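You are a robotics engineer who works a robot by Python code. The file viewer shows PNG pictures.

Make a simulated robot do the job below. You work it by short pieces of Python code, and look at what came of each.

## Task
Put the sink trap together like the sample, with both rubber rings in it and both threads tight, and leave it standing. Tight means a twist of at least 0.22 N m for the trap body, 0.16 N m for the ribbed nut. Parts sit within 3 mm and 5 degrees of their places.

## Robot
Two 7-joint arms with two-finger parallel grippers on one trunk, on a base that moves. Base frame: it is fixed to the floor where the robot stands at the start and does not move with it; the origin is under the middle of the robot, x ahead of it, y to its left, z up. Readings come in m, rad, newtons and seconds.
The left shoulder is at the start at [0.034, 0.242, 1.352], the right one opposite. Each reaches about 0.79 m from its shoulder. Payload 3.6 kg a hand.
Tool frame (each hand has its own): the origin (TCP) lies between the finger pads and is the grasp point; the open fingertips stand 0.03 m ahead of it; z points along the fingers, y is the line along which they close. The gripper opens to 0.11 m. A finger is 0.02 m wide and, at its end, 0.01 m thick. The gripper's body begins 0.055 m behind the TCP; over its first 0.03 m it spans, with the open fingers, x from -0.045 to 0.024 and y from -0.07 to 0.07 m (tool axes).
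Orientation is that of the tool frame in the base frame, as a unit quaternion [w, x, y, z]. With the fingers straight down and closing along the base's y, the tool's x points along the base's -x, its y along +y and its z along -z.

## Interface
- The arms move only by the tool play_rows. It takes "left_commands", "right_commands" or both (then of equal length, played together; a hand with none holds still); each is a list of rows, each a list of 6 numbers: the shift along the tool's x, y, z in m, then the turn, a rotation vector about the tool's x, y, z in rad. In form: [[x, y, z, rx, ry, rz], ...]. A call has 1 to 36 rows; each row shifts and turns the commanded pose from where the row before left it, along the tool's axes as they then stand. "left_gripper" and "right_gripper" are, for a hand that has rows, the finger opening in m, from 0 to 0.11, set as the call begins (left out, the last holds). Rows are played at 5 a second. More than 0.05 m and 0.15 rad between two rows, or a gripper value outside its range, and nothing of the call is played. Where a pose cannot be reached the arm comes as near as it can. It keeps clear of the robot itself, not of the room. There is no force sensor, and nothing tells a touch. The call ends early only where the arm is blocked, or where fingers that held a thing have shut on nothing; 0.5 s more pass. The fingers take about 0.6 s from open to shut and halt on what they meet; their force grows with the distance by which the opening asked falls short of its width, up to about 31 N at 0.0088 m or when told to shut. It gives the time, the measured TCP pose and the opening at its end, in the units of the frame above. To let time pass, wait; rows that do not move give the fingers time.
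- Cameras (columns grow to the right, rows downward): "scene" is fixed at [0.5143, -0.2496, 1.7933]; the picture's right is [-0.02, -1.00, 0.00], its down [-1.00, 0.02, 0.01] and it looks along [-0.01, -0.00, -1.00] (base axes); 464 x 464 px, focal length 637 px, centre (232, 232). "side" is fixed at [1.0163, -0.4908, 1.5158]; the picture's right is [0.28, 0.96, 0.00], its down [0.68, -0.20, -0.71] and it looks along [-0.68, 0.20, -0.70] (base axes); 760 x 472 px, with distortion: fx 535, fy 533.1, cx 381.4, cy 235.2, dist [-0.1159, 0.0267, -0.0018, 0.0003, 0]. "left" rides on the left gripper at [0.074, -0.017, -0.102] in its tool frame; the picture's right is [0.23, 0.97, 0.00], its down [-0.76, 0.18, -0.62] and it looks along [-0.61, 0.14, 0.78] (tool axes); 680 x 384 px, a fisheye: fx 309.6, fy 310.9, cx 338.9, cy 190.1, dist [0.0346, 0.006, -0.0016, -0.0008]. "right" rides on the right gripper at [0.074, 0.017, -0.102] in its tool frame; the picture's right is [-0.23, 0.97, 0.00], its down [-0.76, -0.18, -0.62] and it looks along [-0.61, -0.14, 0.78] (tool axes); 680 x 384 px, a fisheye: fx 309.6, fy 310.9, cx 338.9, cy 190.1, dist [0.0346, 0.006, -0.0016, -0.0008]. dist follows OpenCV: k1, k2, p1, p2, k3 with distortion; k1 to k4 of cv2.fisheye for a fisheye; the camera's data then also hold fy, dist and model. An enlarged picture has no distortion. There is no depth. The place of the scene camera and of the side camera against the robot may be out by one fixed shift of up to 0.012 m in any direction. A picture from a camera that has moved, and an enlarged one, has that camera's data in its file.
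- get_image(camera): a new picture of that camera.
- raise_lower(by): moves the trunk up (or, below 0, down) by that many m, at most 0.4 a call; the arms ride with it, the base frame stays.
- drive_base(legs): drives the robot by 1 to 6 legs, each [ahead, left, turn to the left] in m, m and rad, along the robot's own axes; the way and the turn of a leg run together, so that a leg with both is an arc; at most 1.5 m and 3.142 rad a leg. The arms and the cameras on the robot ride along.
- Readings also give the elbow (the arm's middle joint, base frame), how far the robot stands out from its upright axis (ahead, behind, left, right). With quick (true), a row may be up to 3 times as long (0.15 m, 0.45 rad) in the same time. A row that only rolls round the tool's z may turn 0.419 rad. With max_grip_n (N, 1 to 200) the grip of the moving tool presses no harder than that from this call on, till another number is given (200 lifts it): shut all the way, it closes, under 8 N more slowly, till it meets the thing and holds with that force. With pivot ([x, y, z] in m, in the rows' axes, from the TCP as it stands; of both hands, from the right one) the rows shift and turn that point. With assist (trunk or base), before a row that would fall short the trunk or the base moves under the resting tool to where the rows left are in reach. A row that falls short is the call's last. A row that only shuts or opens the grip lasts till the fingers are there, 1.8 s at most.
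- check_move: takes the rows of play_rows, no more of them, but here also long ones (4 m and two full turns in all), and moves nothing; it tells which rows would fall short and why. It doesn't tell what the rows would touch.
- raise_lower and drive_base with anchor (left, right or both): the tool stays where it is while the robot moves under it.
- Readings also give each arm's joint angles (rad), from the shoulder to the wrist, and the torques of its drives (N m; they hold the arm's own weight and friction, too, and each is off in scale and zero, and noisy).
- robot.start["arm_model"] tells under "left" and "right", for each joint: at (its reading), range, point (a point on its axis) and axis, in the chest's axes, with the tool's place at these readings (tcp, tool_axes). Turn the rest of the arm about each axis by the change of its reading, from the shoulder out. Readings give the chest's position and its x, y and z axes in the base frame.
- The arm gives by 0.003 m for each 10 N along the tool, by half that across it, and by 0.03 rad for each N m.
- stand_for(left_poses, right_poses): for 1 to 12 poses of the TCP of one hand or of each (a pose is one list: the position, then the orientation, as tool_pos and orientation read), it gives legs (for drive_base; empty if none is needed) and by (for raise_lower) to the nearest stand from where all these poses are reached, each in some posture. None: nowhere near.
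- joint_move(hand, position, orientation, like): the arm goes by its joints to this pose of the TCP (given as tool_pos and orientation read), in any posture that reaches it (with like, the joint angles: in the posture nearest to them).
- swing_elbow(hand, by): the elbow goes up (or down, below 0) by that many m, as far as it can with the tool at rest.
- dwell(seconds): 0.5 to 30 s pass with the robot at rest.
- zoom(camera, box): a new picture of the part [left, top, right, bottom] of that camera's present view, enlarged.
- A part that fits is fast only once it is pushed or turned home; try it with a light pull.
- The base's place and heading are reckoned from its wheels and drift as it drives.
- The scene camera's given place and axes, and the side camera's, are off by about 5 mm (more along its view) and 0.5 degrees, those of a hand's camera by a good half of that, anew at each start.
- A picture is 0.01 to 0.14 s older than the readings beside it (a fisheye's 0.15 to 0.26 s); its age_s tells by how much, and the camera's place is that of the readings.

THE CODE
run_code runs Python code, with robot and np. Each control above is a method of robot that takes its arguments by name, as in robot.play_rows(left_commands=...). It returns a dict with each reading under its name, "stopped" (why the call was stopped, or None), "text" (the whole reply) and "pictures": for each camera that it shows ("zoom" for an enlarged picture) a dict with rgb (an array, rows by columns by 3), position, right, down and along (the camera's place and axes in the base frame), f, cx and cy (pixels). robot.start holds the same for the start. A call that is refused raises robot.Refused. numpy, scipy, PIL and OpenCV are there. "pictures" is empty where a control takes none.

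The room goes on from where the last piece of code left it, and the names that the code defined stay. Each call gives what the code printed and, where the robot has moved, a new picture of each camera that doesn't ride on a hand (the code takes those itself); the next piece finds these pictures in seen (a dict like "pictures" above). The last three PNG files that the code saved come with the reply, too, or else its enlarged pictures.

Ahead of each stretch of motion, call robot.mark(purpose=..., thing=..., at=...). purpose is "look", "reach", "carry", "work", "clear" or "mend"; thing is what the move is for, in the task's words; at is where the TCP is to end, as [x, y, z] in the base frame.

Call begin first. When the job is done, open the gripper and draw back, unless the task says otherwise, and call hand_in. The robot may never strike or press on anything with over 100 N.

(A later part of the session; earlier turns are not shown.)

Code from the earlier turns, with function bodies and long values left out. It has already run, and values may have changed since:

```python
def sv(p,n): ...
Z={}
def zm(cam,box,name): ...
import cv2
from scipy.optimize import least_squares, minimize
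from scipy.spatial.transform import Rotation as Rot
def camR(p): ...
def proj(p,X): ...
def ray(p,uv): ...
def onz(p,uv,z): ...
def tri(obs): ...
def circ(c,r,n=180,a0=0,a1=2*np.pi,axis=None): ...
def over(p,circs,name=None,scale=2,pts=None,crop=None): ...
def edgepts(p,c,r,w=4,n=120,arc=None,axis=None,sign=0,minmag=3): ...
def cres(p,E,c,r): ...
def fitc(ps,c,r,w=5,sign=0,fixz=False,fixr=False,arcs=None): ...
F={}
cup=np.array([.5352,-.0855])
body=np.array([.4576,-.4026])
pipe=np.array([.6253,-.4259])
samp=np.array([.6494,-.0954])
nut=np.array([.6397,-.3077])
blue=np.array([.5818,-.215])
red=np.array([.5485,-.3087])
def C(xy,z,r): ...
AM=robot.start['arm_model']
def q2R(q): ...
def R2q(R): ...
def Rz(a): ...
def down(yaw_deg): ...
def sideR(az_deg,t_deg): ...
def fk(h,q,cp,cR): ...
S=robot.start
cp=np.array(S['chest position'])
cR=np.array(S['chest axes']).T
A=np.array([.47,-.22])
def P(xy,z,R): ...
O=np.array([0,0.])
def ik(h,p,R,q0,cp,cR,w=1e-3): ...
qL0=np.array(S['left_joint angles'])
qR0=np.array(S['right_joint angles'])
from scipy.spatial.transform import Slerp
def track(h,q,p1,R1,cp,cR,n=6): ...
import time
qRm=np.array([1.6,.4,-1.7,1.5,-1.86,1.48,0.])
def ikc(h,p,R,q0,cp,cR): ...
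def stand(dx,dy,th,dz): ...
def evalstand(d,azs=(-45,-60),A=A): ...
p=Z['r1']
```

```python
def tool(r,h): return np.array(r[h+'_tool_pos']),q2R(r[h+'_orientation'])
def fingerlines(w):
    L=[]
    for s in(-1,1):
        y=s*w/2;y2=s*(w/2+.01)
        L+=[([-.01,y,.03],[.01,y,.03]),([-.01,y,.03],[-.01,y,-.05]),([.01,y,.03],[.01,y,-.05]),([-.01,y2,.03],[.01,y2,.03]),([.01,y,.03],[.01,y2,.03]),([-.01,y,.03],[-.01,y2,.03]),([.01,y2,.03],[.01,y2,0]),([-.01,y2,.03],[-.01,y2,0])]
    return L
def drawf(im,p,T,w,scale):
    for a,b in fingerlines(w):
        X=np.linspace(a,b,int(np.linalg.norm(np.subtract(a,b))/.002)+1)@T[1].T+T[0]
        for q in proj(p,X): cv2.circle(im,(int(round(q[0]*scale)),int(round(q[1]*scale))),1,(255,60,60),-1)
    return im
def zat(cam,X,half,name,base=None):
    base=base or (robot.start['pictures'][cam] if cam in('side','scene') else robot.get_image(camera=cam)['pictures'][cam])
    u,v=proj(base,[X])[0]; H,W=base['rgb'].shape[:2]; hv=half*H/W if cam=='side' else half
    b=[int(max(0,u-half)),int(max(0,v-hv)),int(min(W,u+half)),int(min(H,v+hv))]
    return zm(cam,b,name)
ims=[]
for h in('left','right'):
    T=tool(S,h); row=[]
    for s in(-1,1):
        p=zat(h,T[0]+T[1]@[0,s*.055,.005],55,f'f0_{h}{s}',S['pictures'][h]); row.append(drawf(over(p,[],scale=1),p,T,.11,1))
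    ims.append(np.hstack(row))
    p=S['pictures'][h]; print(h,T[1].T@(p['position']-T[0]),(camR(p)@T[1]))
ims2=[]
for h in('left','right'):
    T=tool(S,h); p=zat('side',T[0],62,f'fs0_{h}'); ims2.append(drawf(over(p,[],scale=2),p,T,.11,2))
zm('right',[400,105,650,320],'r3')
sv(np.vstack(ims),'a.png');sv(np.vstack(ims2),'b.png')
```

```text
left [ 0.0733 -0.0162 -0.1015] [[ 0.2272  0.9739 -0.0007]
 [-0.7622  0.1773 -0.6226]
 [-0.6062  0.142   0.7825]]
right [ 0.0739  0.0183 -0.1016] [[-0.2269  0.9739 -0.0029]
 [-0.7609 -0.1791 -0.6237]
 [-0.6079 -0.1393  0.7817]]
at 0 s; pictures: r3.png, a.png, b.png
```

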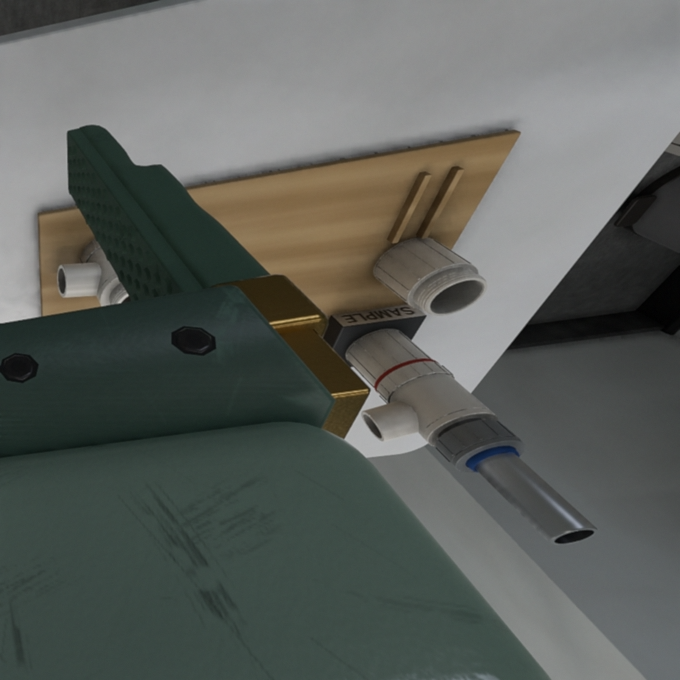

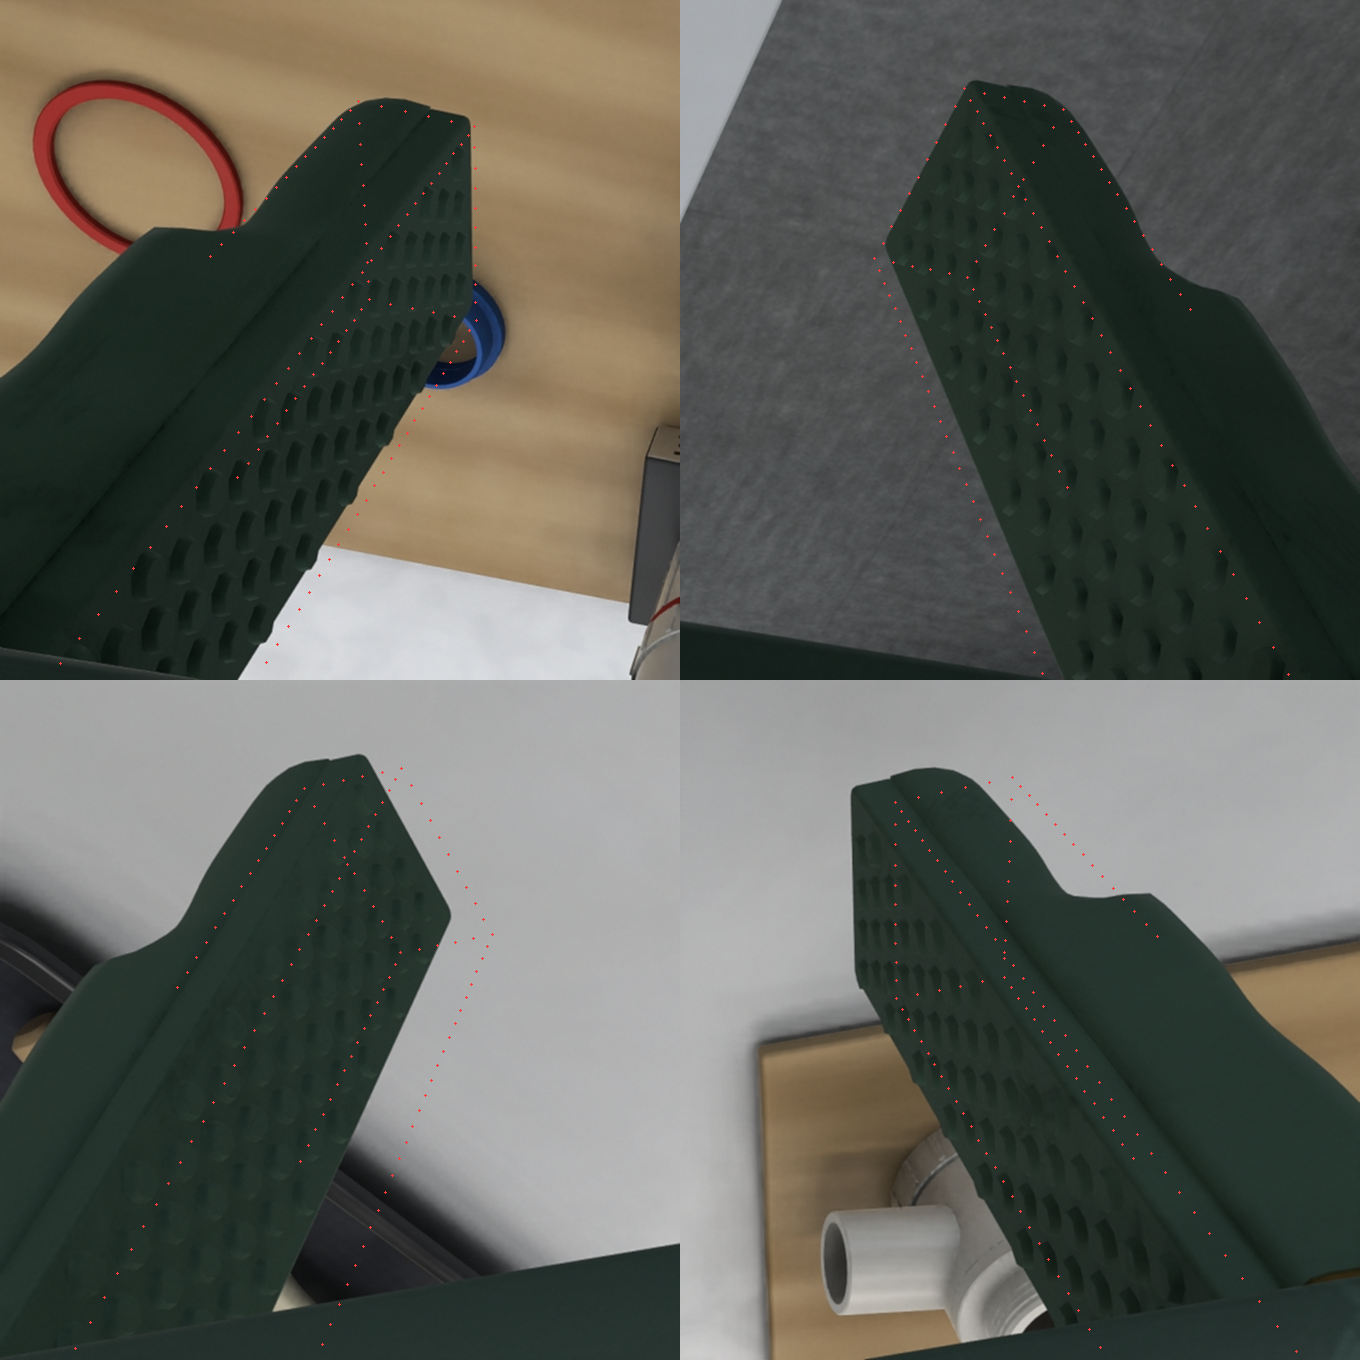

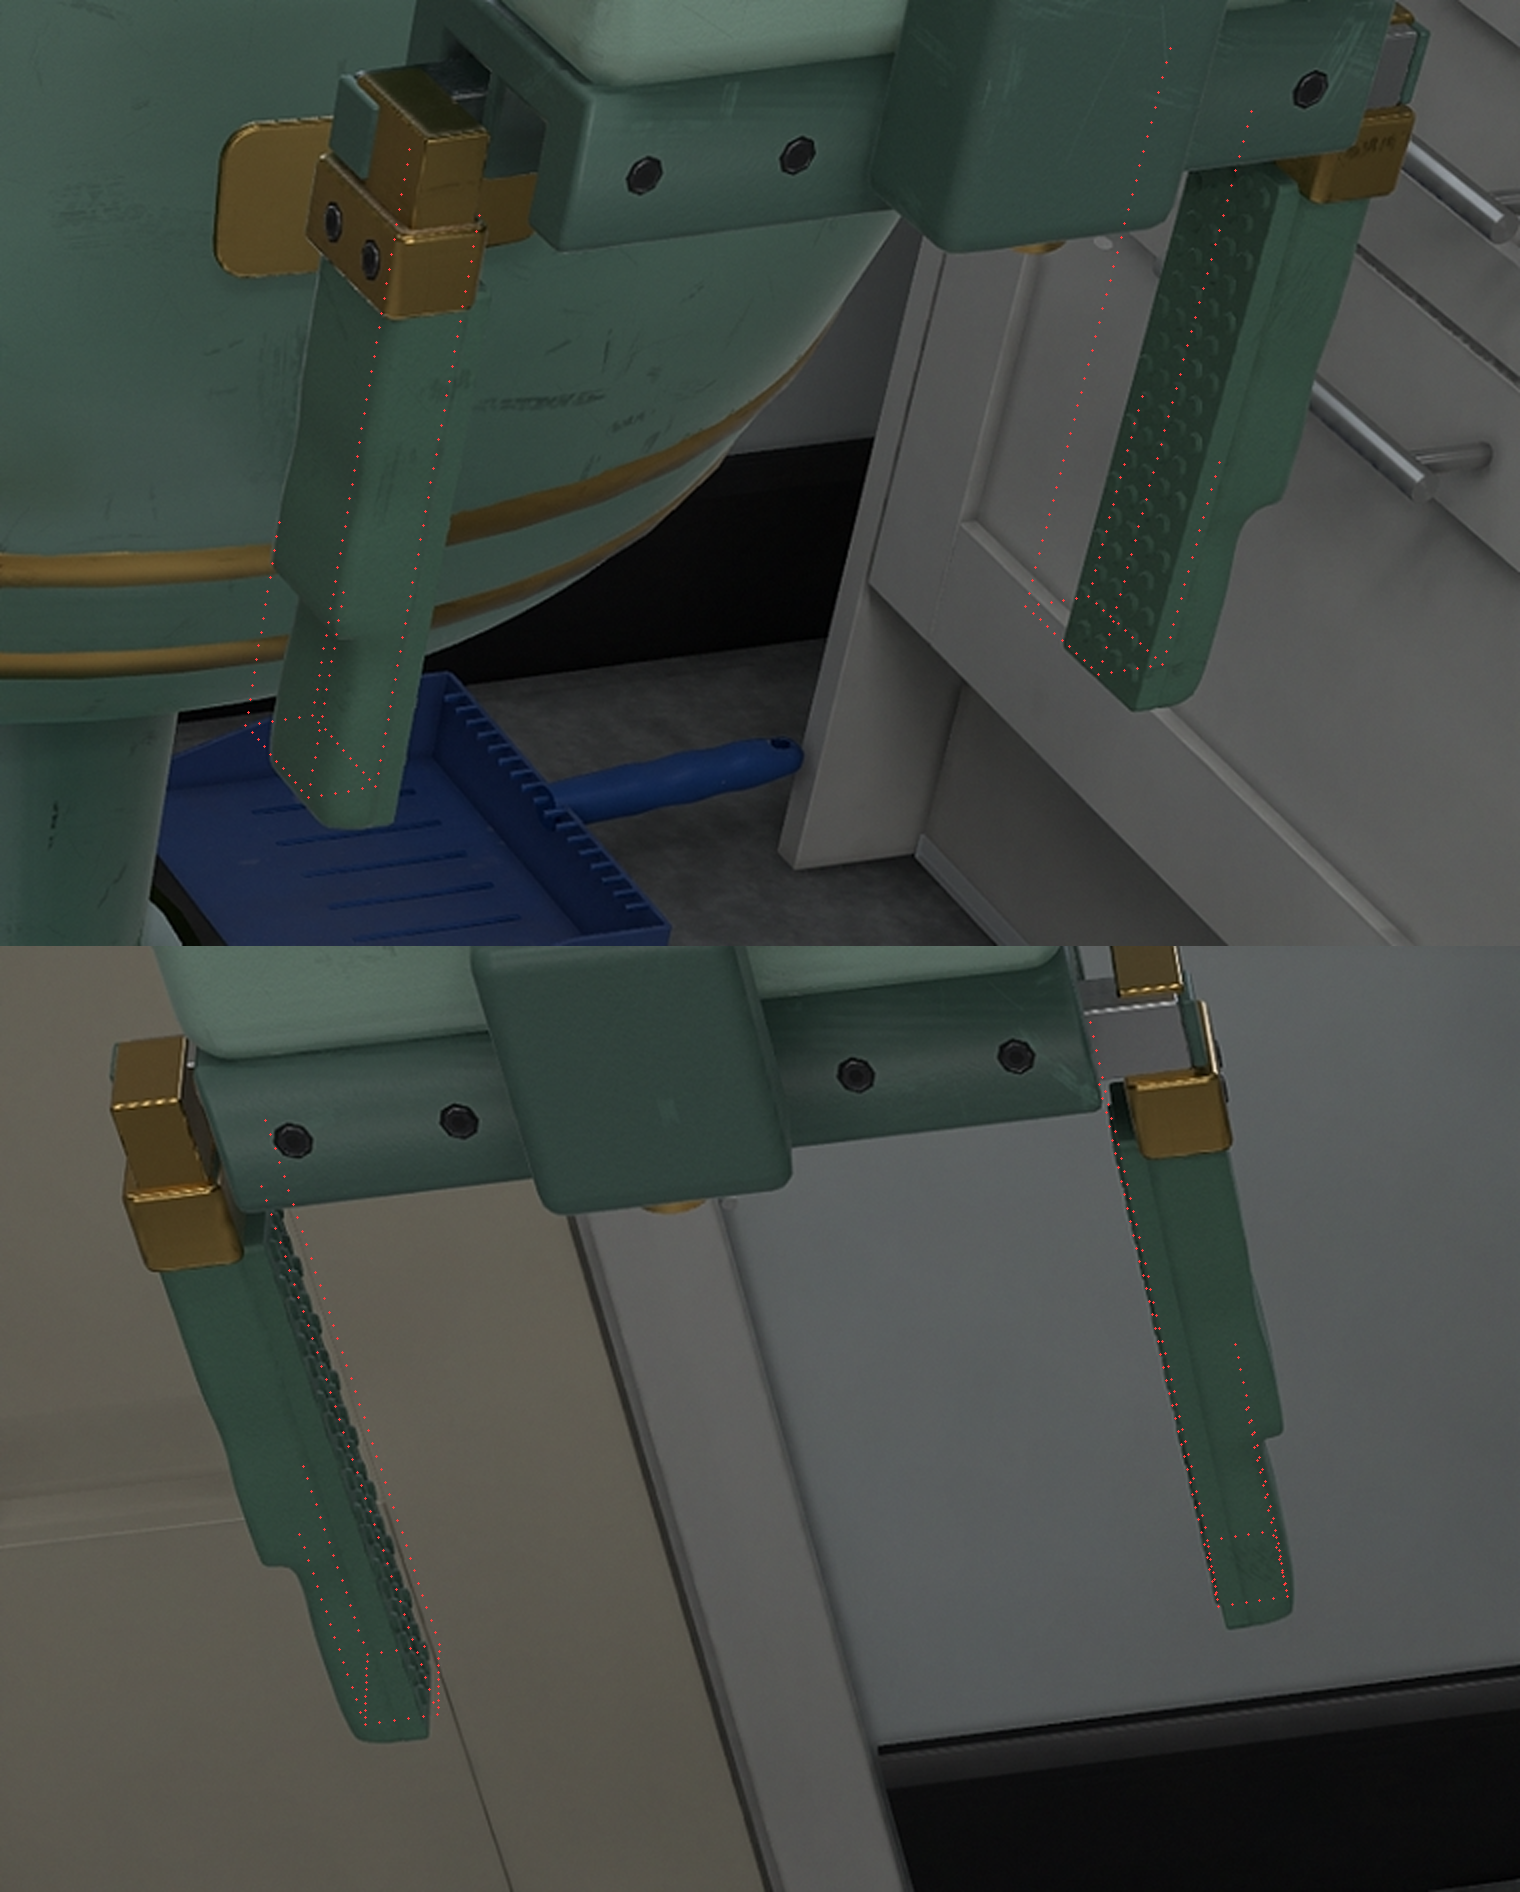

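```python
# nominal hand camera mounts (tool frame)
MP={'left':np.array([.0736,-.0171,-.1016]),'right':np.array([.0736,.0171,-.1016])}
def orth(M): u,s,vt=np.linalg.svd(np.array(M)); return u@vt
MR={'left':orth([[.227,.9739,0],[-.7621,.1776,-.6226],[-.6063,.1414,.7826]]),'right':orth([[-.227,.9739,0],[-.7621,-.1776,-.6226],[-.6063,-.1414,.7826]])}
def toolfromcam(h,p):
    R=camR(p).T@MR[h]; return p['position']-R@MP[h],R
STOP={}   # stop -> {hand:(pos,R)} as implied by the hand picture
STOP[0]={h:toolfromcam(h,S['pictures'][h]) for h in('left','right')}
READ={0:S}
print(STOP[0])
OBS=[]  # (cam, stop, picture, feature, uv, sigma_px)
def ob(cam,stop,pn,feat,uv,sg=1.): OBS.append((cam,stop,Z[pn],feat,np.array(uv,float),sg))
LM={'cup':(np.r_[cup,.8241],.0221),'body':(np.r_[body,.8427],.0168),'pipe':(np.r_[pipe,.9354],.0129),'samp':(np.r_[samp,1.0059],.0129),'red':(np.r_[red,.7625],.0315),'blue':(np.r_[blue,.7751],.0165),'nut':(np.r_[nut,.7836],.0197)}
for n,k,a,b in[('cup','cup_i','t_cup','s_cup'),('body','body_i','t_body','s_body'),('pipe','pipe_i','t_pipe','s_pipe'),('samp','samp_i','t_sample','s_sample_top'),('red','red_o','t_mid','s_blue'),('blue','blue_i','t_mid','s_blue'),('nut','nut_i','t_mid','s_blue')]:
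    for cam,pn in(('scene',a),('side',b)):
        c=fitc([Z[pn]],F[k][0],F[k][1],w=3,sign=0 if n=='red' else 1,fixz=True)[0]
        ob(cam,0,pn,n,proj(Z[pn],[c])[0],.7)
def obc(cam,stop,pn,n,uv,w=5):
    p=Z[pn]; c0=onz(p,uv,LM[n][0][2])[0]
    c,r,e,k=fitc([p],c0,LM[n][1],w=w,sign=0 if n=='red' else 1,fixz=True); q=proj(p,[c])[0]; print(n,q,r,e,k); ob(cam,stop,pn,n,q,1.)
obc('left',0,'l2','cup',(573,457),3);obc('left',0,'l2','body',(135,289),3);obc('left',0,'l2','pipe',(93,544),3);obc('left',0,'f0_left-1','red',(138,175),8)
obc('right',0,'r3','cup',(456,296),3);ob('right',0,'r3','samp',(574,536),1.5)
# pad corners (tool frame)
def pc(h,sx,sy,w=.11): return (h,sx,sy,w)
for h,pn,sy,u1,u2 in[('left','f0_left-1',-1,(470,119),(473,305)),('left','f0_left1',1,(291,79),(204,243)),('right','f0_right-1',-1,(365,73),(452,236)),('right','f0_right1',1,(171,107),(176,301))]:
    ob(h,0,pn,pc(h,1,sy),u1,2);ob(h,0,pn,pc(h,-1,sy),u2,3)
ob('side',0,'fs0_left',pc('left',1,1),(1063/2,645/2),1.5);ob('side',0,'fs0_left',pc('left',-1,1),(1134/2,713/2),1.5);ob('side',0,'fs0_left',pc('left',-1,-1),(393/2,824/2),1.5)
ob('side',0,'fs0_right',pc('right',-1,-1),(429/2,(1738-946)/2),1.5);ob('side',0,'fs0_right',pc('right',-1,1),(1226/2,(1629-946)/2),1.5)
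CAL={}
def corr(cam,p,stop=None,cal=None):
    cal=cal or CAL; q=dict(p); R=camR(p)
    if cam in('side','scene'):
        d=cal[cam]; dR=Rot.from_rotvec(d[3:]).as_matrix(); q['position']=p['position']+d[:3]
    else:
        t,Rt=STOP[stop][cam]; d=cal[cam]; e=cal.get((stop,cam),np.zeros(6)); eR=Rot.from_rotvec(e[3:]).as_matrix()
        dR=eR@Rot.from_rotvec(Rt@d[3:]).as_matrix(); q['position']=t+e[:3]+eR@Rt@(MP[cam]+d[:3])
    q['right'],q['down'],q['along']=R@dR.T
    return q
def BA(pre=(),verbose=True):
    keys=[('side',6),('scene',6),('left',6),('right',6),('shift',3),('pad',3),('odo',3)]+[(n,3) for n in LM]+[((s,h),6) for s in STOP for h in STOP[s]]
    def un(x):
        o={};i=0
        for k,n in keys: o[k]=x[i:i+n];i+=n
        return o
    def f(x,ret=False):
        c=un(x); r=[]; cache={}
        oR=Rz(c['odo'][2]); ot=np.r_[c['odo'][:2],0]
        for cam,stop,p,feat,uv,sg in OBS:
            if id(p) not in cache: cache[id(p)]=corr(cam,p,stop,c)
            if isinstance(feat,str): X=LM[feat][0]+c[feat]
            else:
                h,sx,sy,w=feat; t,Rt=STOP[stop][h]; e=c[(stop,h)]
                X=t+e[:3]+Rot.from_rotvec(e[3:]).apply(Rt@(np.array([sx*.01,sy*w/2,.03])+c['pad']*[sx,sy,1]))
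                if stop in pre: X=oR@X+ot
            if stop in pre and cam in('left','right'): X=oR.T@(X-ot)
            r.append((proj(cache[id(p)],[X])[0]-uv)/sg)
        if ret: return r
        for k in('side','scene'): r+=[(c[k][:3]-c['shift'])/.004,c[k][3:]/.007]
        for k in('left','right'): r+=[c[k][:3]/.002,c[k][3:]/.004]
        r+=[c['shift']/.008,c['pad']/[.0005,.0007,.0002],c['odo']/[.01,.01,.02]]
        for s in STOP:
            for h in STOP[s]: r+=[c[(s,h)][:3]/.0005,c[(s,h)][3:]/.0015]
        return np.concatenate(r)
    x0=np.concatenate([CAL.get(k,np.zeros(n)) for k,n in keys])
    s=least_squares(f,x0,x_scale=1e-3,loss='soft_l1',f_scale=2.,max_nfev=8); CAL.update(un(s.x))
    sd=un(np.sqrt(np.diag(np.linalg.inv(s.jac.T@s.jac))))
    if verbose:
        for k,n in keys[:7]: print(k,CAL[k])
        for n in LM: print(n,LM[n][0]+CAL[n],CAL[n],sd[n])
        print([(o[0],o[1],o[3],np.round(e,1)) for o,e in zip(OBS,f(s.x,True)) if np.abs(e).max()>2])
t=time.time();BA();print(time.time()-t)
```

```text
{'left': (array([ 0.3464, -0.0446,  1.124 ]), array([[-1.    , -0.0002, -0.0001],
       [-0.0002,  1.    ,  0.0007],
       [ 0.0001,  0.0007, -1.    ]])), 'right': (array([ 0.1657, -0.5721,  1.0891]), array([[-1.    , -0.0001,  0.    ],
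       [-0.0001,  1.    ,  0.0006],
       [-0.    ,  0.0006, -1.    ]]))}
cup [573.8242 458.4344] 0.0216 0.015 [120]
body [136.2677 289.9543] 0.01685 0.015 [120]
pipe [ 93.4168 545.115 ] 0.01242 0.011 [120]
red [140.5772 177.7386] 0.0319 0.094 [91]
cup [456.5661 297.6499] 0.02157 0.013 [120]
side [-0.0001  0.0003  0.0009  0.0011  0.0006  0.0014]
scene [-0.001   0.0005  0.0007  0.0004  0.0008 -0.0007]
left [ 0.      0.0013 -0.0016  0.003  -0.0019  0.0013]
right [-0.0003  0.0057 -0.0038 -0.0011 -0.0009  0.0011]
shift [-0.      0.      0.0001]
pad [-0.0001  0.001   0.0004]
odo [ 0. -0.  0.]
cup [ 0.5334 -0.0845  0.8246] [-0.0018  0.001   0.0005] [0.0023 0.0009 0.0014]
body [ 0.4555 -0.402   0.8423] [-0.0021  0.0006 -0.0004] [0.0022 0.0013 0.0015]
pipe [ 0.6236 -0.4251  0.9348] [-0.0017  0.0008 -0.0006] [0.0024 0.0015 0.0015]
samp [ 0.6478 -0.0945  1.0067] [-0.0016  0.0009  0.0008] [0.0025 0.0012 0.0014]
red [ 0.5468 -0.3077  0.7618] [-0.0017  0.001  -0.0007] [0.0023 0.0012 0.0017]
blue [ 0.5801 -0.2141  0.7753] [-0.0017  0.0009  0.0002] [0.0024 0.0011 0.0017]
nut [ 0.638  -0.3069  0.7833] [-0.0017  0.0008 -0.0003] [0.0024 0.0013 0.0018]
[('right', 0, 'samp', array([-2.,  2.])), ('right', 0, ('right', 1, 1, 0.11), array([-2.7,  0.5]))]
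0.7803454399108887
at 0 s; pictures: none, as the robot has not moved
```

```python
for i in range(3): BA(verbose=False)
BA()
```

```text
side [-0.0079  0.0045 -0.0021  0.0019  0.0017  0.0045]
scene [-0.01    0.0053 -0.0031 -0.0019 -0.0006 -0.0009]
left [-0.0007  0.0015 -0.001   0.0018 -0.0011  0.0039]
right [-0.0012  0.0046 -0.0032 -0.0037  0.0018 -0.001 ]
shift [-0.008   0.0044 -0.0023]
pad [-0.0003  0.0007  0.    ]
odo [0. 0. 0.]
cup [ 0.5259 -0.0831  0.8258] [-0.0093  0.0024  0.0017] [0.001  0.0008 0.0011]
body [ 0.448  -0.399   0.8415] [-0.0096  0.0036 -0.0012] [0.001  0.0007 0.0012]
pipe [ 0.6156 -0.4219  0.9334] [-0.0097  0.004  -0.002 ] [0.0009 0.001  0.0013]
samp [ 0.6394 -0.0923  1.0061] [-0.01    0.0031  0.0002] [0.001  0.0011 0.0012]
red [ 0.5391 -0.3051  0.7621] [-0.0094  0.0036 -0.0004] [0.001  0.0008 0.0013]
blue [ 0.5723 -0.2117  0.7758] [-0.0095  0.0033  0.0007] [0.001  0.0008 0.0013]
nut [ 0.63   -0.304   0.7833] [-0.0097  0.0037 -0.0003] [0.001  0.0009 0.0014]
[]
at 0 s; pictures: none, as the robot has not moved
```

```python
def show(r,hs=('left','right')):
    print('t',r['time'],'stopped',r['stopped'])
    for h in hs: print(' ',h,r[h+'_tool_pos'],r[h+'_orientation'],'w',r[h+'_gripper_width'],'\n     q',r[h+'_joint angles'],'tq',r[h+'_joint torques'],'el',r[h+'_elbow'])
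def chest(r): return np.array(r['chest position']),np.array(r['chest axes']).T
robot.mark(purpose='reach',thing='sink trap parts',at=[0.50,-0.42,0.96])
r=robot.drive_base(legs=[[0.05,-0.20,0]]); print(r['text'])
if not r['stopped']:
    q,e=ikc('right',np.array([.50,-.43,1.19]),down(-26),qRm,*chest(r)); print(q,e)
    q0=np.array(r['right_joint angles'])
    for s in np.linspace(0,1,9):
        a,b,pts,_=fk('right',q0+(q-q0)*s,*chest(r)); print(a,b[:,2],pts[3],pts[5])
```

```text
time: 2.1
left_tool_pos: [0.3943, -0.2486, 1.1242]
left_orientation: [0.0, 0.001, 1.0, 0.001]
left_gripper_width: 0.1102
left_joint angles: [1.803, 0.052, -1.878, 1.773, -1.862, 1.478, -1.899]
left_joint torques: [14.44, 0.57, 6.56, -0.9, -0.19, -0.04, 0.01]
left_elbow: [0.3931, 0.028, 1.4001]
right_tool_pos: [0.2141, -0.7756, 1.0878]
right_orientation: [-0.001, 0.001, 1.0, -0.001]
right_gripper_width: 0.1099
right_joint angles: [1.206, 0.182, 1.623, 2.044, 1.136, 2.208, 0.159]
right_joint torques: [8.45, 3.44, -6.6, 2.26, -0.06, 0.09, 0.08]
right_elbow: [0.3609, -0.5301, 1.2332]
trunk travel left (down, up): [-0.466, 0.297]
robot x, y, heading: [0.0496, -0.2044, -0.001]
stands out: [0.416, 0.308, 0.303, 0.644]
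chest position: [0.0637, -0.2035, 1.3531]
chest axes: [[0.9992, -0.0008, -0.0406], [0.0008, 1.0, 0.0009], [0.0406, -0.001, 0.9992]]
[ 2.0012  0.7695 -2.0049  1.8038 -1.8194  1.628  -2.2273] 2.152762192508188e-08
[ 0.2134 -0.7758  1.089 ] [-0.0018  0.0002 -1.    ] [ 0.3595 -0.5302  1.2321] [ 0.2137 -0.7759  1.279 ]
[ 0.1841 -0.8113  1.2501] [-0.344  -0.2266 -0.9112] [ 0.3677 -0.5499  1.2744] [ 0.2494 -0.7682  1.4232]
[ 0.1471 -0.7701  1.4201] [-0.6639 -0.3347 -0.6687] [ 0.3703 -0.564   1.3146] [ 0.2732 -0.7065  1.5472]
[ 0.1254 -0.6483  1.5519] [-0.8932 -0.2058 -0.3999] [ 0.3684 -0.5743  1.35  ] [ 0.2951 -0.6092  1.6279]
[ 0.1437 -0.4806  1.6027] [-0.9552  0.1175 -0.2719] [ 0.3629 -0.5832  1.3788] [ 0.3252 -0.5028  1.6544]
[ 0.2134 -0.3303  1.5587] [-0.8151  0.4473 -0.3684] [ 0.3548 -0.5931  1.4007] [ 0.3682 -0.4152  1.6287]
[ 0.3204 -0.2597  1.4435] [-0.5257  0.5729 -0.6289] [ 0.344  -0.6061  1.4164] [ 0.4204 -0.3684  1.563 ]
[ 0.4291 -0.2982  1.3049] [-0.2134  0.399  -0.8919] [ 0.3299 -0.6229  1.4268] [ 0.4698 -0.3739  1.4743]
[ 0.5  -0.43  1.19] [ 0.  0. -1.] [ 0.3117 -0.6433  1.4331] [ 0.5001 -0.43    1.38  ]
at 2 s; pictures: scene, side
```

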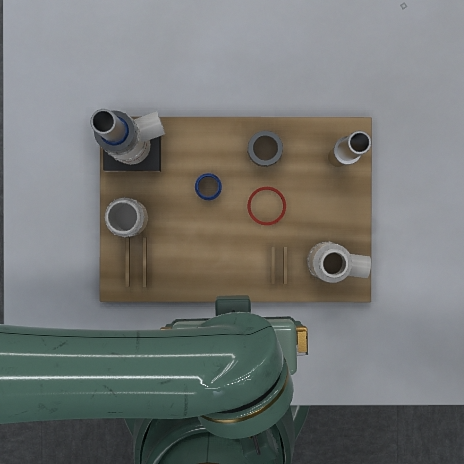

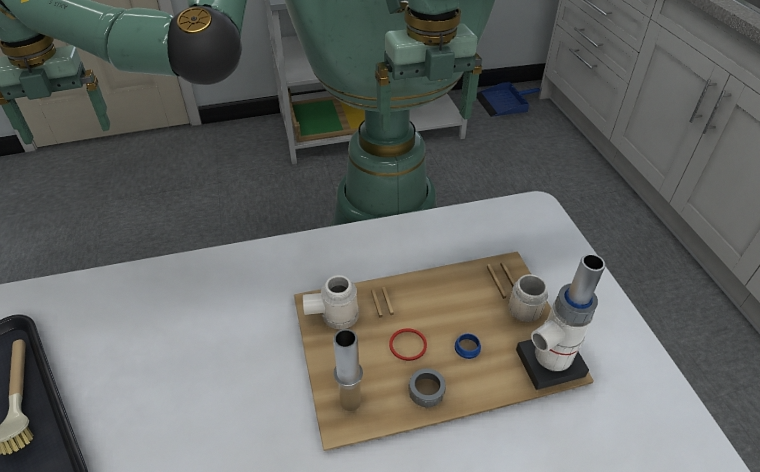

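```python
r1=r
c1,R1=chest(r1)
rg=np.array(AM['right']['range'])
q,e=ikc('right',np.array([.50,-.43,1.19]),down(-26),np.array([1.6,.4,-1.7,1.5,.3,-1.48,0.]),c1,R1); print(q,e)
qalt=q
for s in np.linspace(0,1,9):
    a,b,pts,_=fk('right',q0+(q-q0)*s,c1,R1); print(a,b[:,2],pts[3],pts[5])
A=np.array([.45,-.215])
c2=c1+[0,0,-.22]
pos={n:LM[n][0]+CAL[n] for n in LM}
for seed in (qalt,qRm):
  for n,xy,z,y in [('red',pos['red'][:2],.791,-26),('A',A,.84,-26),('body',pos['body'][:2],.83,-98),('pipe',pos['pipe'][:2],.92,-60),('Ahi',A,1.08,-26),('blue',pos['blue'][:2],.792,-26),('nut',pos['nut'][:2],.805,-26)]:
    q,e=ikc('right',np.r_[xy,z],down(y),seed,c2,R1); print(' ',n,q.round(2),round(e,4),fk('right',q,c2,R1)[2][3])
def rel(T0,T1):
    return [float(v) for v in np.r_[T0[1].T@(T1[0]-T0[0]),Rot.from_matrix(T0[1].T@T1[1]).as_rotvec()]]
print(robot.check_move(right_commands=[rel(tool(r1,'right'),(np.array([.50,-.43,1.15]),down(-26)))])['text'])
```

```text
[ 2.0541  0.7505 -2.0792  1.8042  2.308  -1.5691  1.8524] 5.167138022531679e-09
[ 0.2134 -0.7758  1.089 ] [-0.0018  0.0002 -1.    ] [ 0.3595 -0.5302  1.2321] [ 0.2137 -0.7759  1.279 ]
[ 0.2082 -0.8819  1.2813] [-0.2238 -0.6053 -0.7639] [ 0.3686 -0.5491  1.2764] [ 0.2507 -0.7669  1.4264]
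[ 0.2049 -0.8779  1.5348] [-0.3628 -0.9271 -0.0942] [ 0.3716 -0.5623  1.3186] [ 0.2739 -0.7018  1.5527]
[ 0.2179 -0.7244  1.7558] [-0.4012 -0.6529  0.6426] [ 0.3696 -0.5715  1.3557] [ 0.2941 -0.6004  1.6337]
[ 0.2685 -0.4758  1.8399] [-0.2854  0.0785  0.9552] [ 0.3639 -0.5796  1.386 ] [ 0.3227 -0.4907  1.6584]
[ 0.3608 -0.2556  1.751 ] [-0.0239  0.7702  0.6373] [ 0.3554 -0.5889  1.4091] [ 0.3654 -0.4019  1.6299]
[ 0.4622 -0.1729  1.546 ] [ 0.2311  0.9694 -0.0832] [ 0.3442 -0.6017  1.4258] [ 0.4184 -0.357   1.5618]
[ 0.5195 -0.2516  1.3305] [ 0.266   0.6087 -0.7476] [ 0.3296 -0.6186  1.4373] [ 0.469  -0.3673  1.4725]
[ 0.5  -0.43  1.19] [ 0.  0. -1.] [ 0.3107 -0.6394  1.4447] [ 0.5001 -0.4301  1.38  ]
  red [ 1.61  0.3  -2.08  1.38  2.02 -1.26  1.86] 0.0 [ 0.3888 -0.5116  1.1173]
  A [ 1.75  0.15 -2.07  1.68  2.03 -1.28  2.28] 0.0 [ 0.3942 -0.4668  1.1617]
  body [ 2.03  0.49 -2.55  1.9   2.08 -0.87  2.98] 0.0141 [ 0.351  -0.5774  1.2264]
  pipe [ 1.84  0.45 -2.11  1.16  2.39 -1.51  2.09] 0.0 [ 0.3708 -0.557   1.1854]
  Ahi [ 2.26  0.19 -1.93  1.63  2.69 -1.63  2.19] 0.0 [ 0.3378 -0.4787  1.3117]
  blue [ 1.53 -0.04 -2.05  0.93  2.19 -1.35  1.77] 0.0 [ 0.3919 -0.408   1.0951]
  nut [ 1.52  0.07 -2.01  0.73  2.26 -1.43  1.49] 0.0 [ 0.3935 -0.441   1.0905]
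  red [ 1.58  0.31 -2.04  1.38 -1.87  1.3  -1.99] 0.0 [ 0.3875 -0.5153  1.1098]
  A [ 1.71  0.17 -2.02  1.68 -1.89  1.34 -1.6 ] 0.0 [ 0.3946 -0.4726  1.1499]
  body [ 1.68  0.74 -2.03  1.95 -2.08  1.38 -0.6 ] 0.0 [ 0.3307 -0.6368  1.1362]
  pipe [ 1.76  0.48 -1.94  1.16 -1.81  1.62 -1.95] 0.0 [ 0.3704 -0.5653  1.1655]
  Ahi [ 2.09  0.24 -1.72  1.63 -1.69  1.84 -1.92] 0.0 [ 0.36   -0.4901  1.2716]
  blue [ 1.49 -0.02 -1.96  0.93 -1.83  1.41 -2.15] 0.0 [ 0.391  -0.4126  1.0848]
  nut [ 1.49  0.08 -1.92  0.73 -1.81  1.47 -2.48] 0.0 [ 0.3925 -0.4436  1.0836]
right hand would fall short: row 1 (row 1: joint 2, 3 at its end (1 is at the shoulder); short by 0.109 m and 0.105 rad; another posture of the arm reaches the last pose; with assist the robot looks for a place from which the rows are in reach)
at 2 s; pictures: scene, side
```

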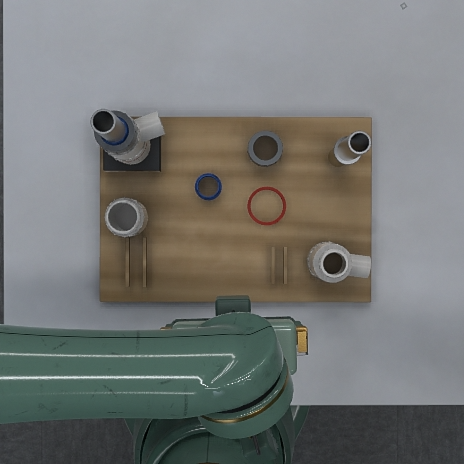

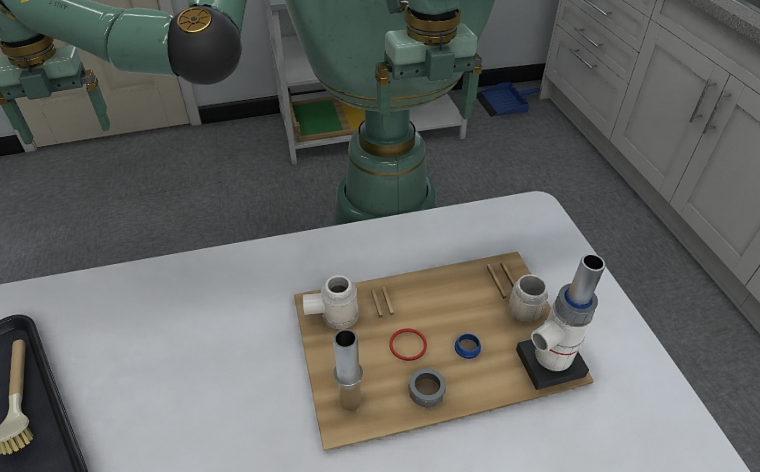

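```python
robot.mark(purpose='reach',thing='red rubber ring',at=[0.50,-0.43,1.19])
try:
    r=robot.joint_move(hand='right',position=[.50,-.43,1.19],orientation=R2q(down(-26)),like=[1.95,0.77,-1.95,1.8,-1.82,1.63,-2.23]); show(r)
except robot.Refused as e: print('refused',e)
```

```text
t 8.4 stopped None
  left [0.3951, -0.2479, 1.1238] [0.0, 0.0, 1.0, 0.0] w 0.1102 
     q [1.803, 0.052, -1.878, 1.773, -1.862, 1.478, -1.901] tq [14.56, 0.75, 6.7, -0.81, -0.22, -0.16, 0.08] el [0.3931, 0.028, 1.4001]
  right [0.4998, -0.4288, 1.1898] [0.001, 0.226, 0.974, 0.001] w 0.1099 
     q [1.976, 0.787, -1.965, 1.81, -1.85, 1.66, -2.234] tq [13.12, -1.44, 8.05, -0.8, 0.01, 0.15, 0.09] el [0.3102, -0.6446, 1.4274]
at 8 s; pictures: scene, side
```

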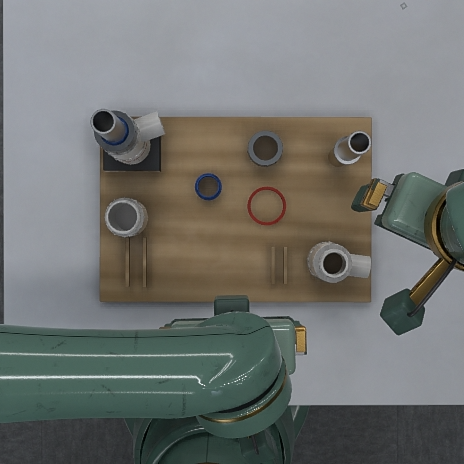

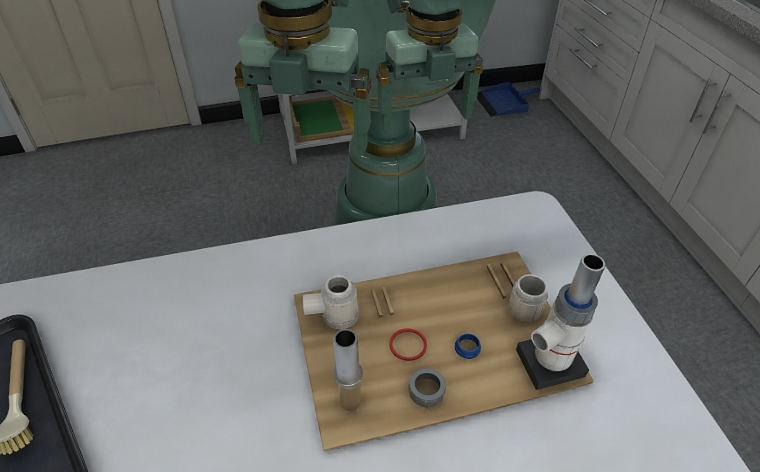

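```python
HP={}
def newstop(r):
    k=max(STOP)+1; HP[k]={h:robot.get_image(camera=h)['pictures'][h] for h in('left','right')}
    STOP[k]={h:toolfromcam(h,HP[k][h]) for h in HP[k]}; READ[k]=r
    for h in HP[k]:
        T=tool(r,h); print('stop',k,h,STOP[k][h][0],'read-cam mm',((T[0]-STOP[k][h][0])*1e3).round(1),'z axis',STOP[k][h][1][:,2])
    return k
k=newstop(r)
for h in('left','right'): zat('side',tool(r,h)[0],72,f'fs{k}_{h}')
zm('scene',[340,160,464,345],'t1_right')
sv(np.vstack([HP[k]['left']['rgb'],HP[k]['right']['rgb']]),'a.png')
robot.mark(purpose='reach',thing='cup and red rubber ring',at=[0.50,-0.43,0.98])
r=robot.raise_lower(by=-0.21); print(r['text'])
k=newstop(r)
sv(np.vstack([HP[k]['left']['rgb'],HP[k]['right']['rgb']]),'b.png')
```

```text
stop 1 left [ 0.3957 -0.247   1.1242] read-cam mm [-0.6 -0.9 -0.4] z axis [ 0.0003  0.0007 -1.    ]
stop 1 right [ 0.501  -0.4293  1.1919] read-cam mm [-1.2  0.5 -2.1] z axis [ 0.0025  0.0024 -1.    ]
time: 11.6
left_tool_pos: [0.3948, -0.2477, 0.9145]
left_orientation: [0.0, 0.0, 1.0, 0.0]
left_gripper_width: 0.1102
left_joint angles: [2.028, 0.014, -1.904, 1.941, -1.822, 1.389, -1.682]
left_joint torques: [12.79, 0.6, 6.05, -0.92, -0.2, -0.17, -0.04]
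left_elbow: [0.4415, 0.0186, 1.2113]
right_tool_pos: [0.5006, -0.4308, 0.9811]
right_orientation: [0.001, 0.226, 0.974, 0.001]
right_gripper_width: 0.1099
right_joint angles: [2.035, 0.916, -1.796, 2.044, -1.988, 1.796, -2.145]
right_joint torques: [10.82, -2.22, 7.65, -0.74, 0.0, 0.01, 0.08]
right_elbow: [0.3449, -0.672, 1.1914]
trunk travel left (down, up): [-0.256, 0.507]
robot x, y, heading: [0.0495, -0.2041, -0.001]
stands out: [0.507, 0.308, 0.303, 0.54]
chest position: [0.1189, -0.2018, 1.1427]
chest axes: [[0.9818, -0.0006, -0.1901], [0.0007, 1.0, 0.0002], [0.1901, -0.0003, 0.9818]]
stop 2 left [ 0.3959 -0.2484  0.915 ] read-cam mm [-1.1  0.7 -0.5] z axis [-0.0007  0.0007 -1.    ]
stop 2 right [ 0.4991 -0.4306  0.9822] read-cam mm [ 1.5 -0.2 -1.1] z axis [ 0.0037  0.0007 -1.    ]
at 12 s; pictures: scene, side, t1_right.png, a.png, b.png
```

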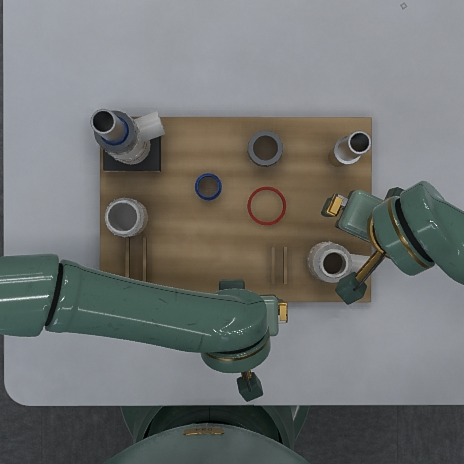

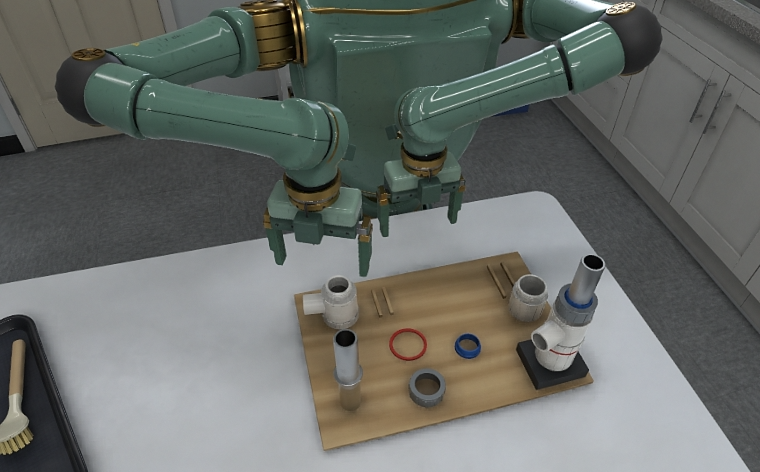

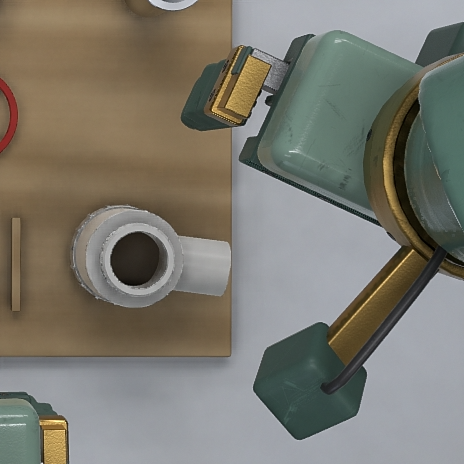

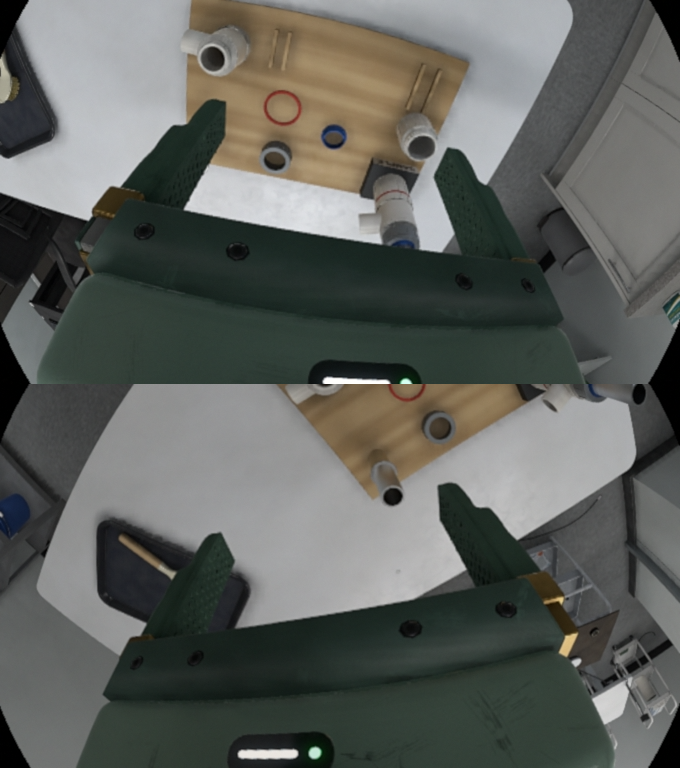

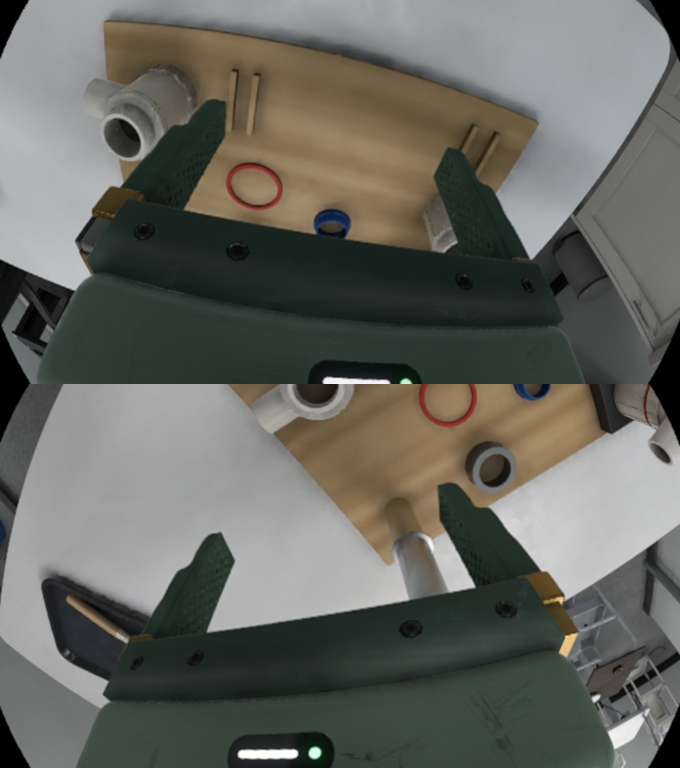

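```python
def fkr(r,h): return fk(h,r[h+'_joint angles'],*chest(r))[:2]
for kk in STOP:
    for h in('left','right'):
        T=fkr(READ[kk],h); print(kk,h,'fk',T[0],T[1][:,2],'read',tool(READ[kk],h)[0],'cam',STOP[kk][h][0])
def autoobs(cam,stop,names,half=32,pic=None,w=8):
    for n in names:
        X=LM[n][0]+CAL[n]; pn=f'o{stop}_{cam}_{n}'
        if pic is None: p=zat(cam,X,half,pn,corr(cam,HP[stop][cam],stop))
        else: Z[pn]=p=pic
        pc_=corr(cam,p,stop)
        c,r_,e,kx=fitc([pc_],X,LM[n][1],w=w,sign=0 if n=='red' else 1,fixz=True,fixr=True)
        c,r_,e,kx=fitc([pc_],c,LM[n][1],w=3 if pic is None else 2,sign=0 if n=='red' else 1,fixz=True)
        print(cam,stop,n,((c-X)*1e3).round(1),r_,e,kx); ob(cam,stop,pn,n,proj(pc_,[c])[0],p['f']*.0008)
autoobs('left',1,['body','red','nut','cup'],pic=HP[1]['left'],w=3)
autoobs('right',1,['pipe','nut'],pic=HP[1]['right'],w=3)
autoobs('left',2,['body','red'],half=45,w=20)
autoobs('right',2,['nut'],half=45,w=20)
ims=[]
for h in('left','right'): zat('side',tool(r,h)[0],62,f'fs2_{h}')
for kk in(1,2):
    ims=[]
    for h in('left','right'):
        p=corr('side',Z[f'fs{kk}_{h}']); ims.append(drawf(over(p,[],scale=2),p,STOP[kk][h],.11,2))
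    sv(np.vstack(ims),f'a{kk}.png')
```

```text
0 left fk [ 0.3449 -0.0458  1.124 ] [ 0.0002  0.0002 -1.    ] read [ 0.3461 -0.0456  1.1241] cam [ 0.3464 -0.0446  1.124 ]
0 right fk [ 0.1648 -0.573   1.0881] [-0.0016 -0.0005 -1.    ] read [ 0.1658 -0.5736  1.089 ] cam [ 0.1657 -0.5721  1.0891]
1 left fk [ 0.3944 -0.2467  1.1259] [-0.      0.0001 -1.    ] read [ 0.3951 -0.2479  1.1238] cam [ 0.3957 -0.247   1.1242]
1 right fk [ 0.4992 -0.4296  1.192 ] [ 0.0006  0.002  -1.    ] read [ 0.4998 -0.4288  1.1898] cam [ 0.501  -0.4293  1.1919]
2 left fk [ 0.3952 -0.2478  0.9149] [ 0.0005  0.0003 -1.0001] read [ 0.3948 -0.2477  0.9145] cam [ 0.3959 -0.2484  0.915 ]
2 right fk [ 0.4999 -0.4298  0.9812] [ 0.002   0.0015 -1.0001] read [ 0.5006 -0.4308  0.9811] cam [ 0.4991 -0.4306  0.9822]
left 1 body [ 0.7 -2.7 -0. ] 0.0166 0.003 [120]
left 1 red [ 0.1 -2.8  0. ] 0.03162 0.345 [120]
left 1 nut [ 0.3 -3.  -0. ] 0.01913 0.007 [120]
left 1 cup [ 0.2 -3.3 -0. ] 0.02088 0.069 [120]
right 1 pipe [ 1.1 -3.4 -0. ] 0.01234 0.008 [120]
right 1 nut [ 1.5 -3.2 -0. ] 0.01936 0.004 [120]
left 2 body [ 0.3 -2.4  0. ] 0.01705 0.098 [105]
left 2 red [ 0.6 -3.3 -0. ] 0.03118 0.018 [120]
right 2 nut [-0.6 -4.2  0. ] 0.01975 0.042 [120]
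at 12 s; pictures: fs2_right.png, a1.png, a2.png
```

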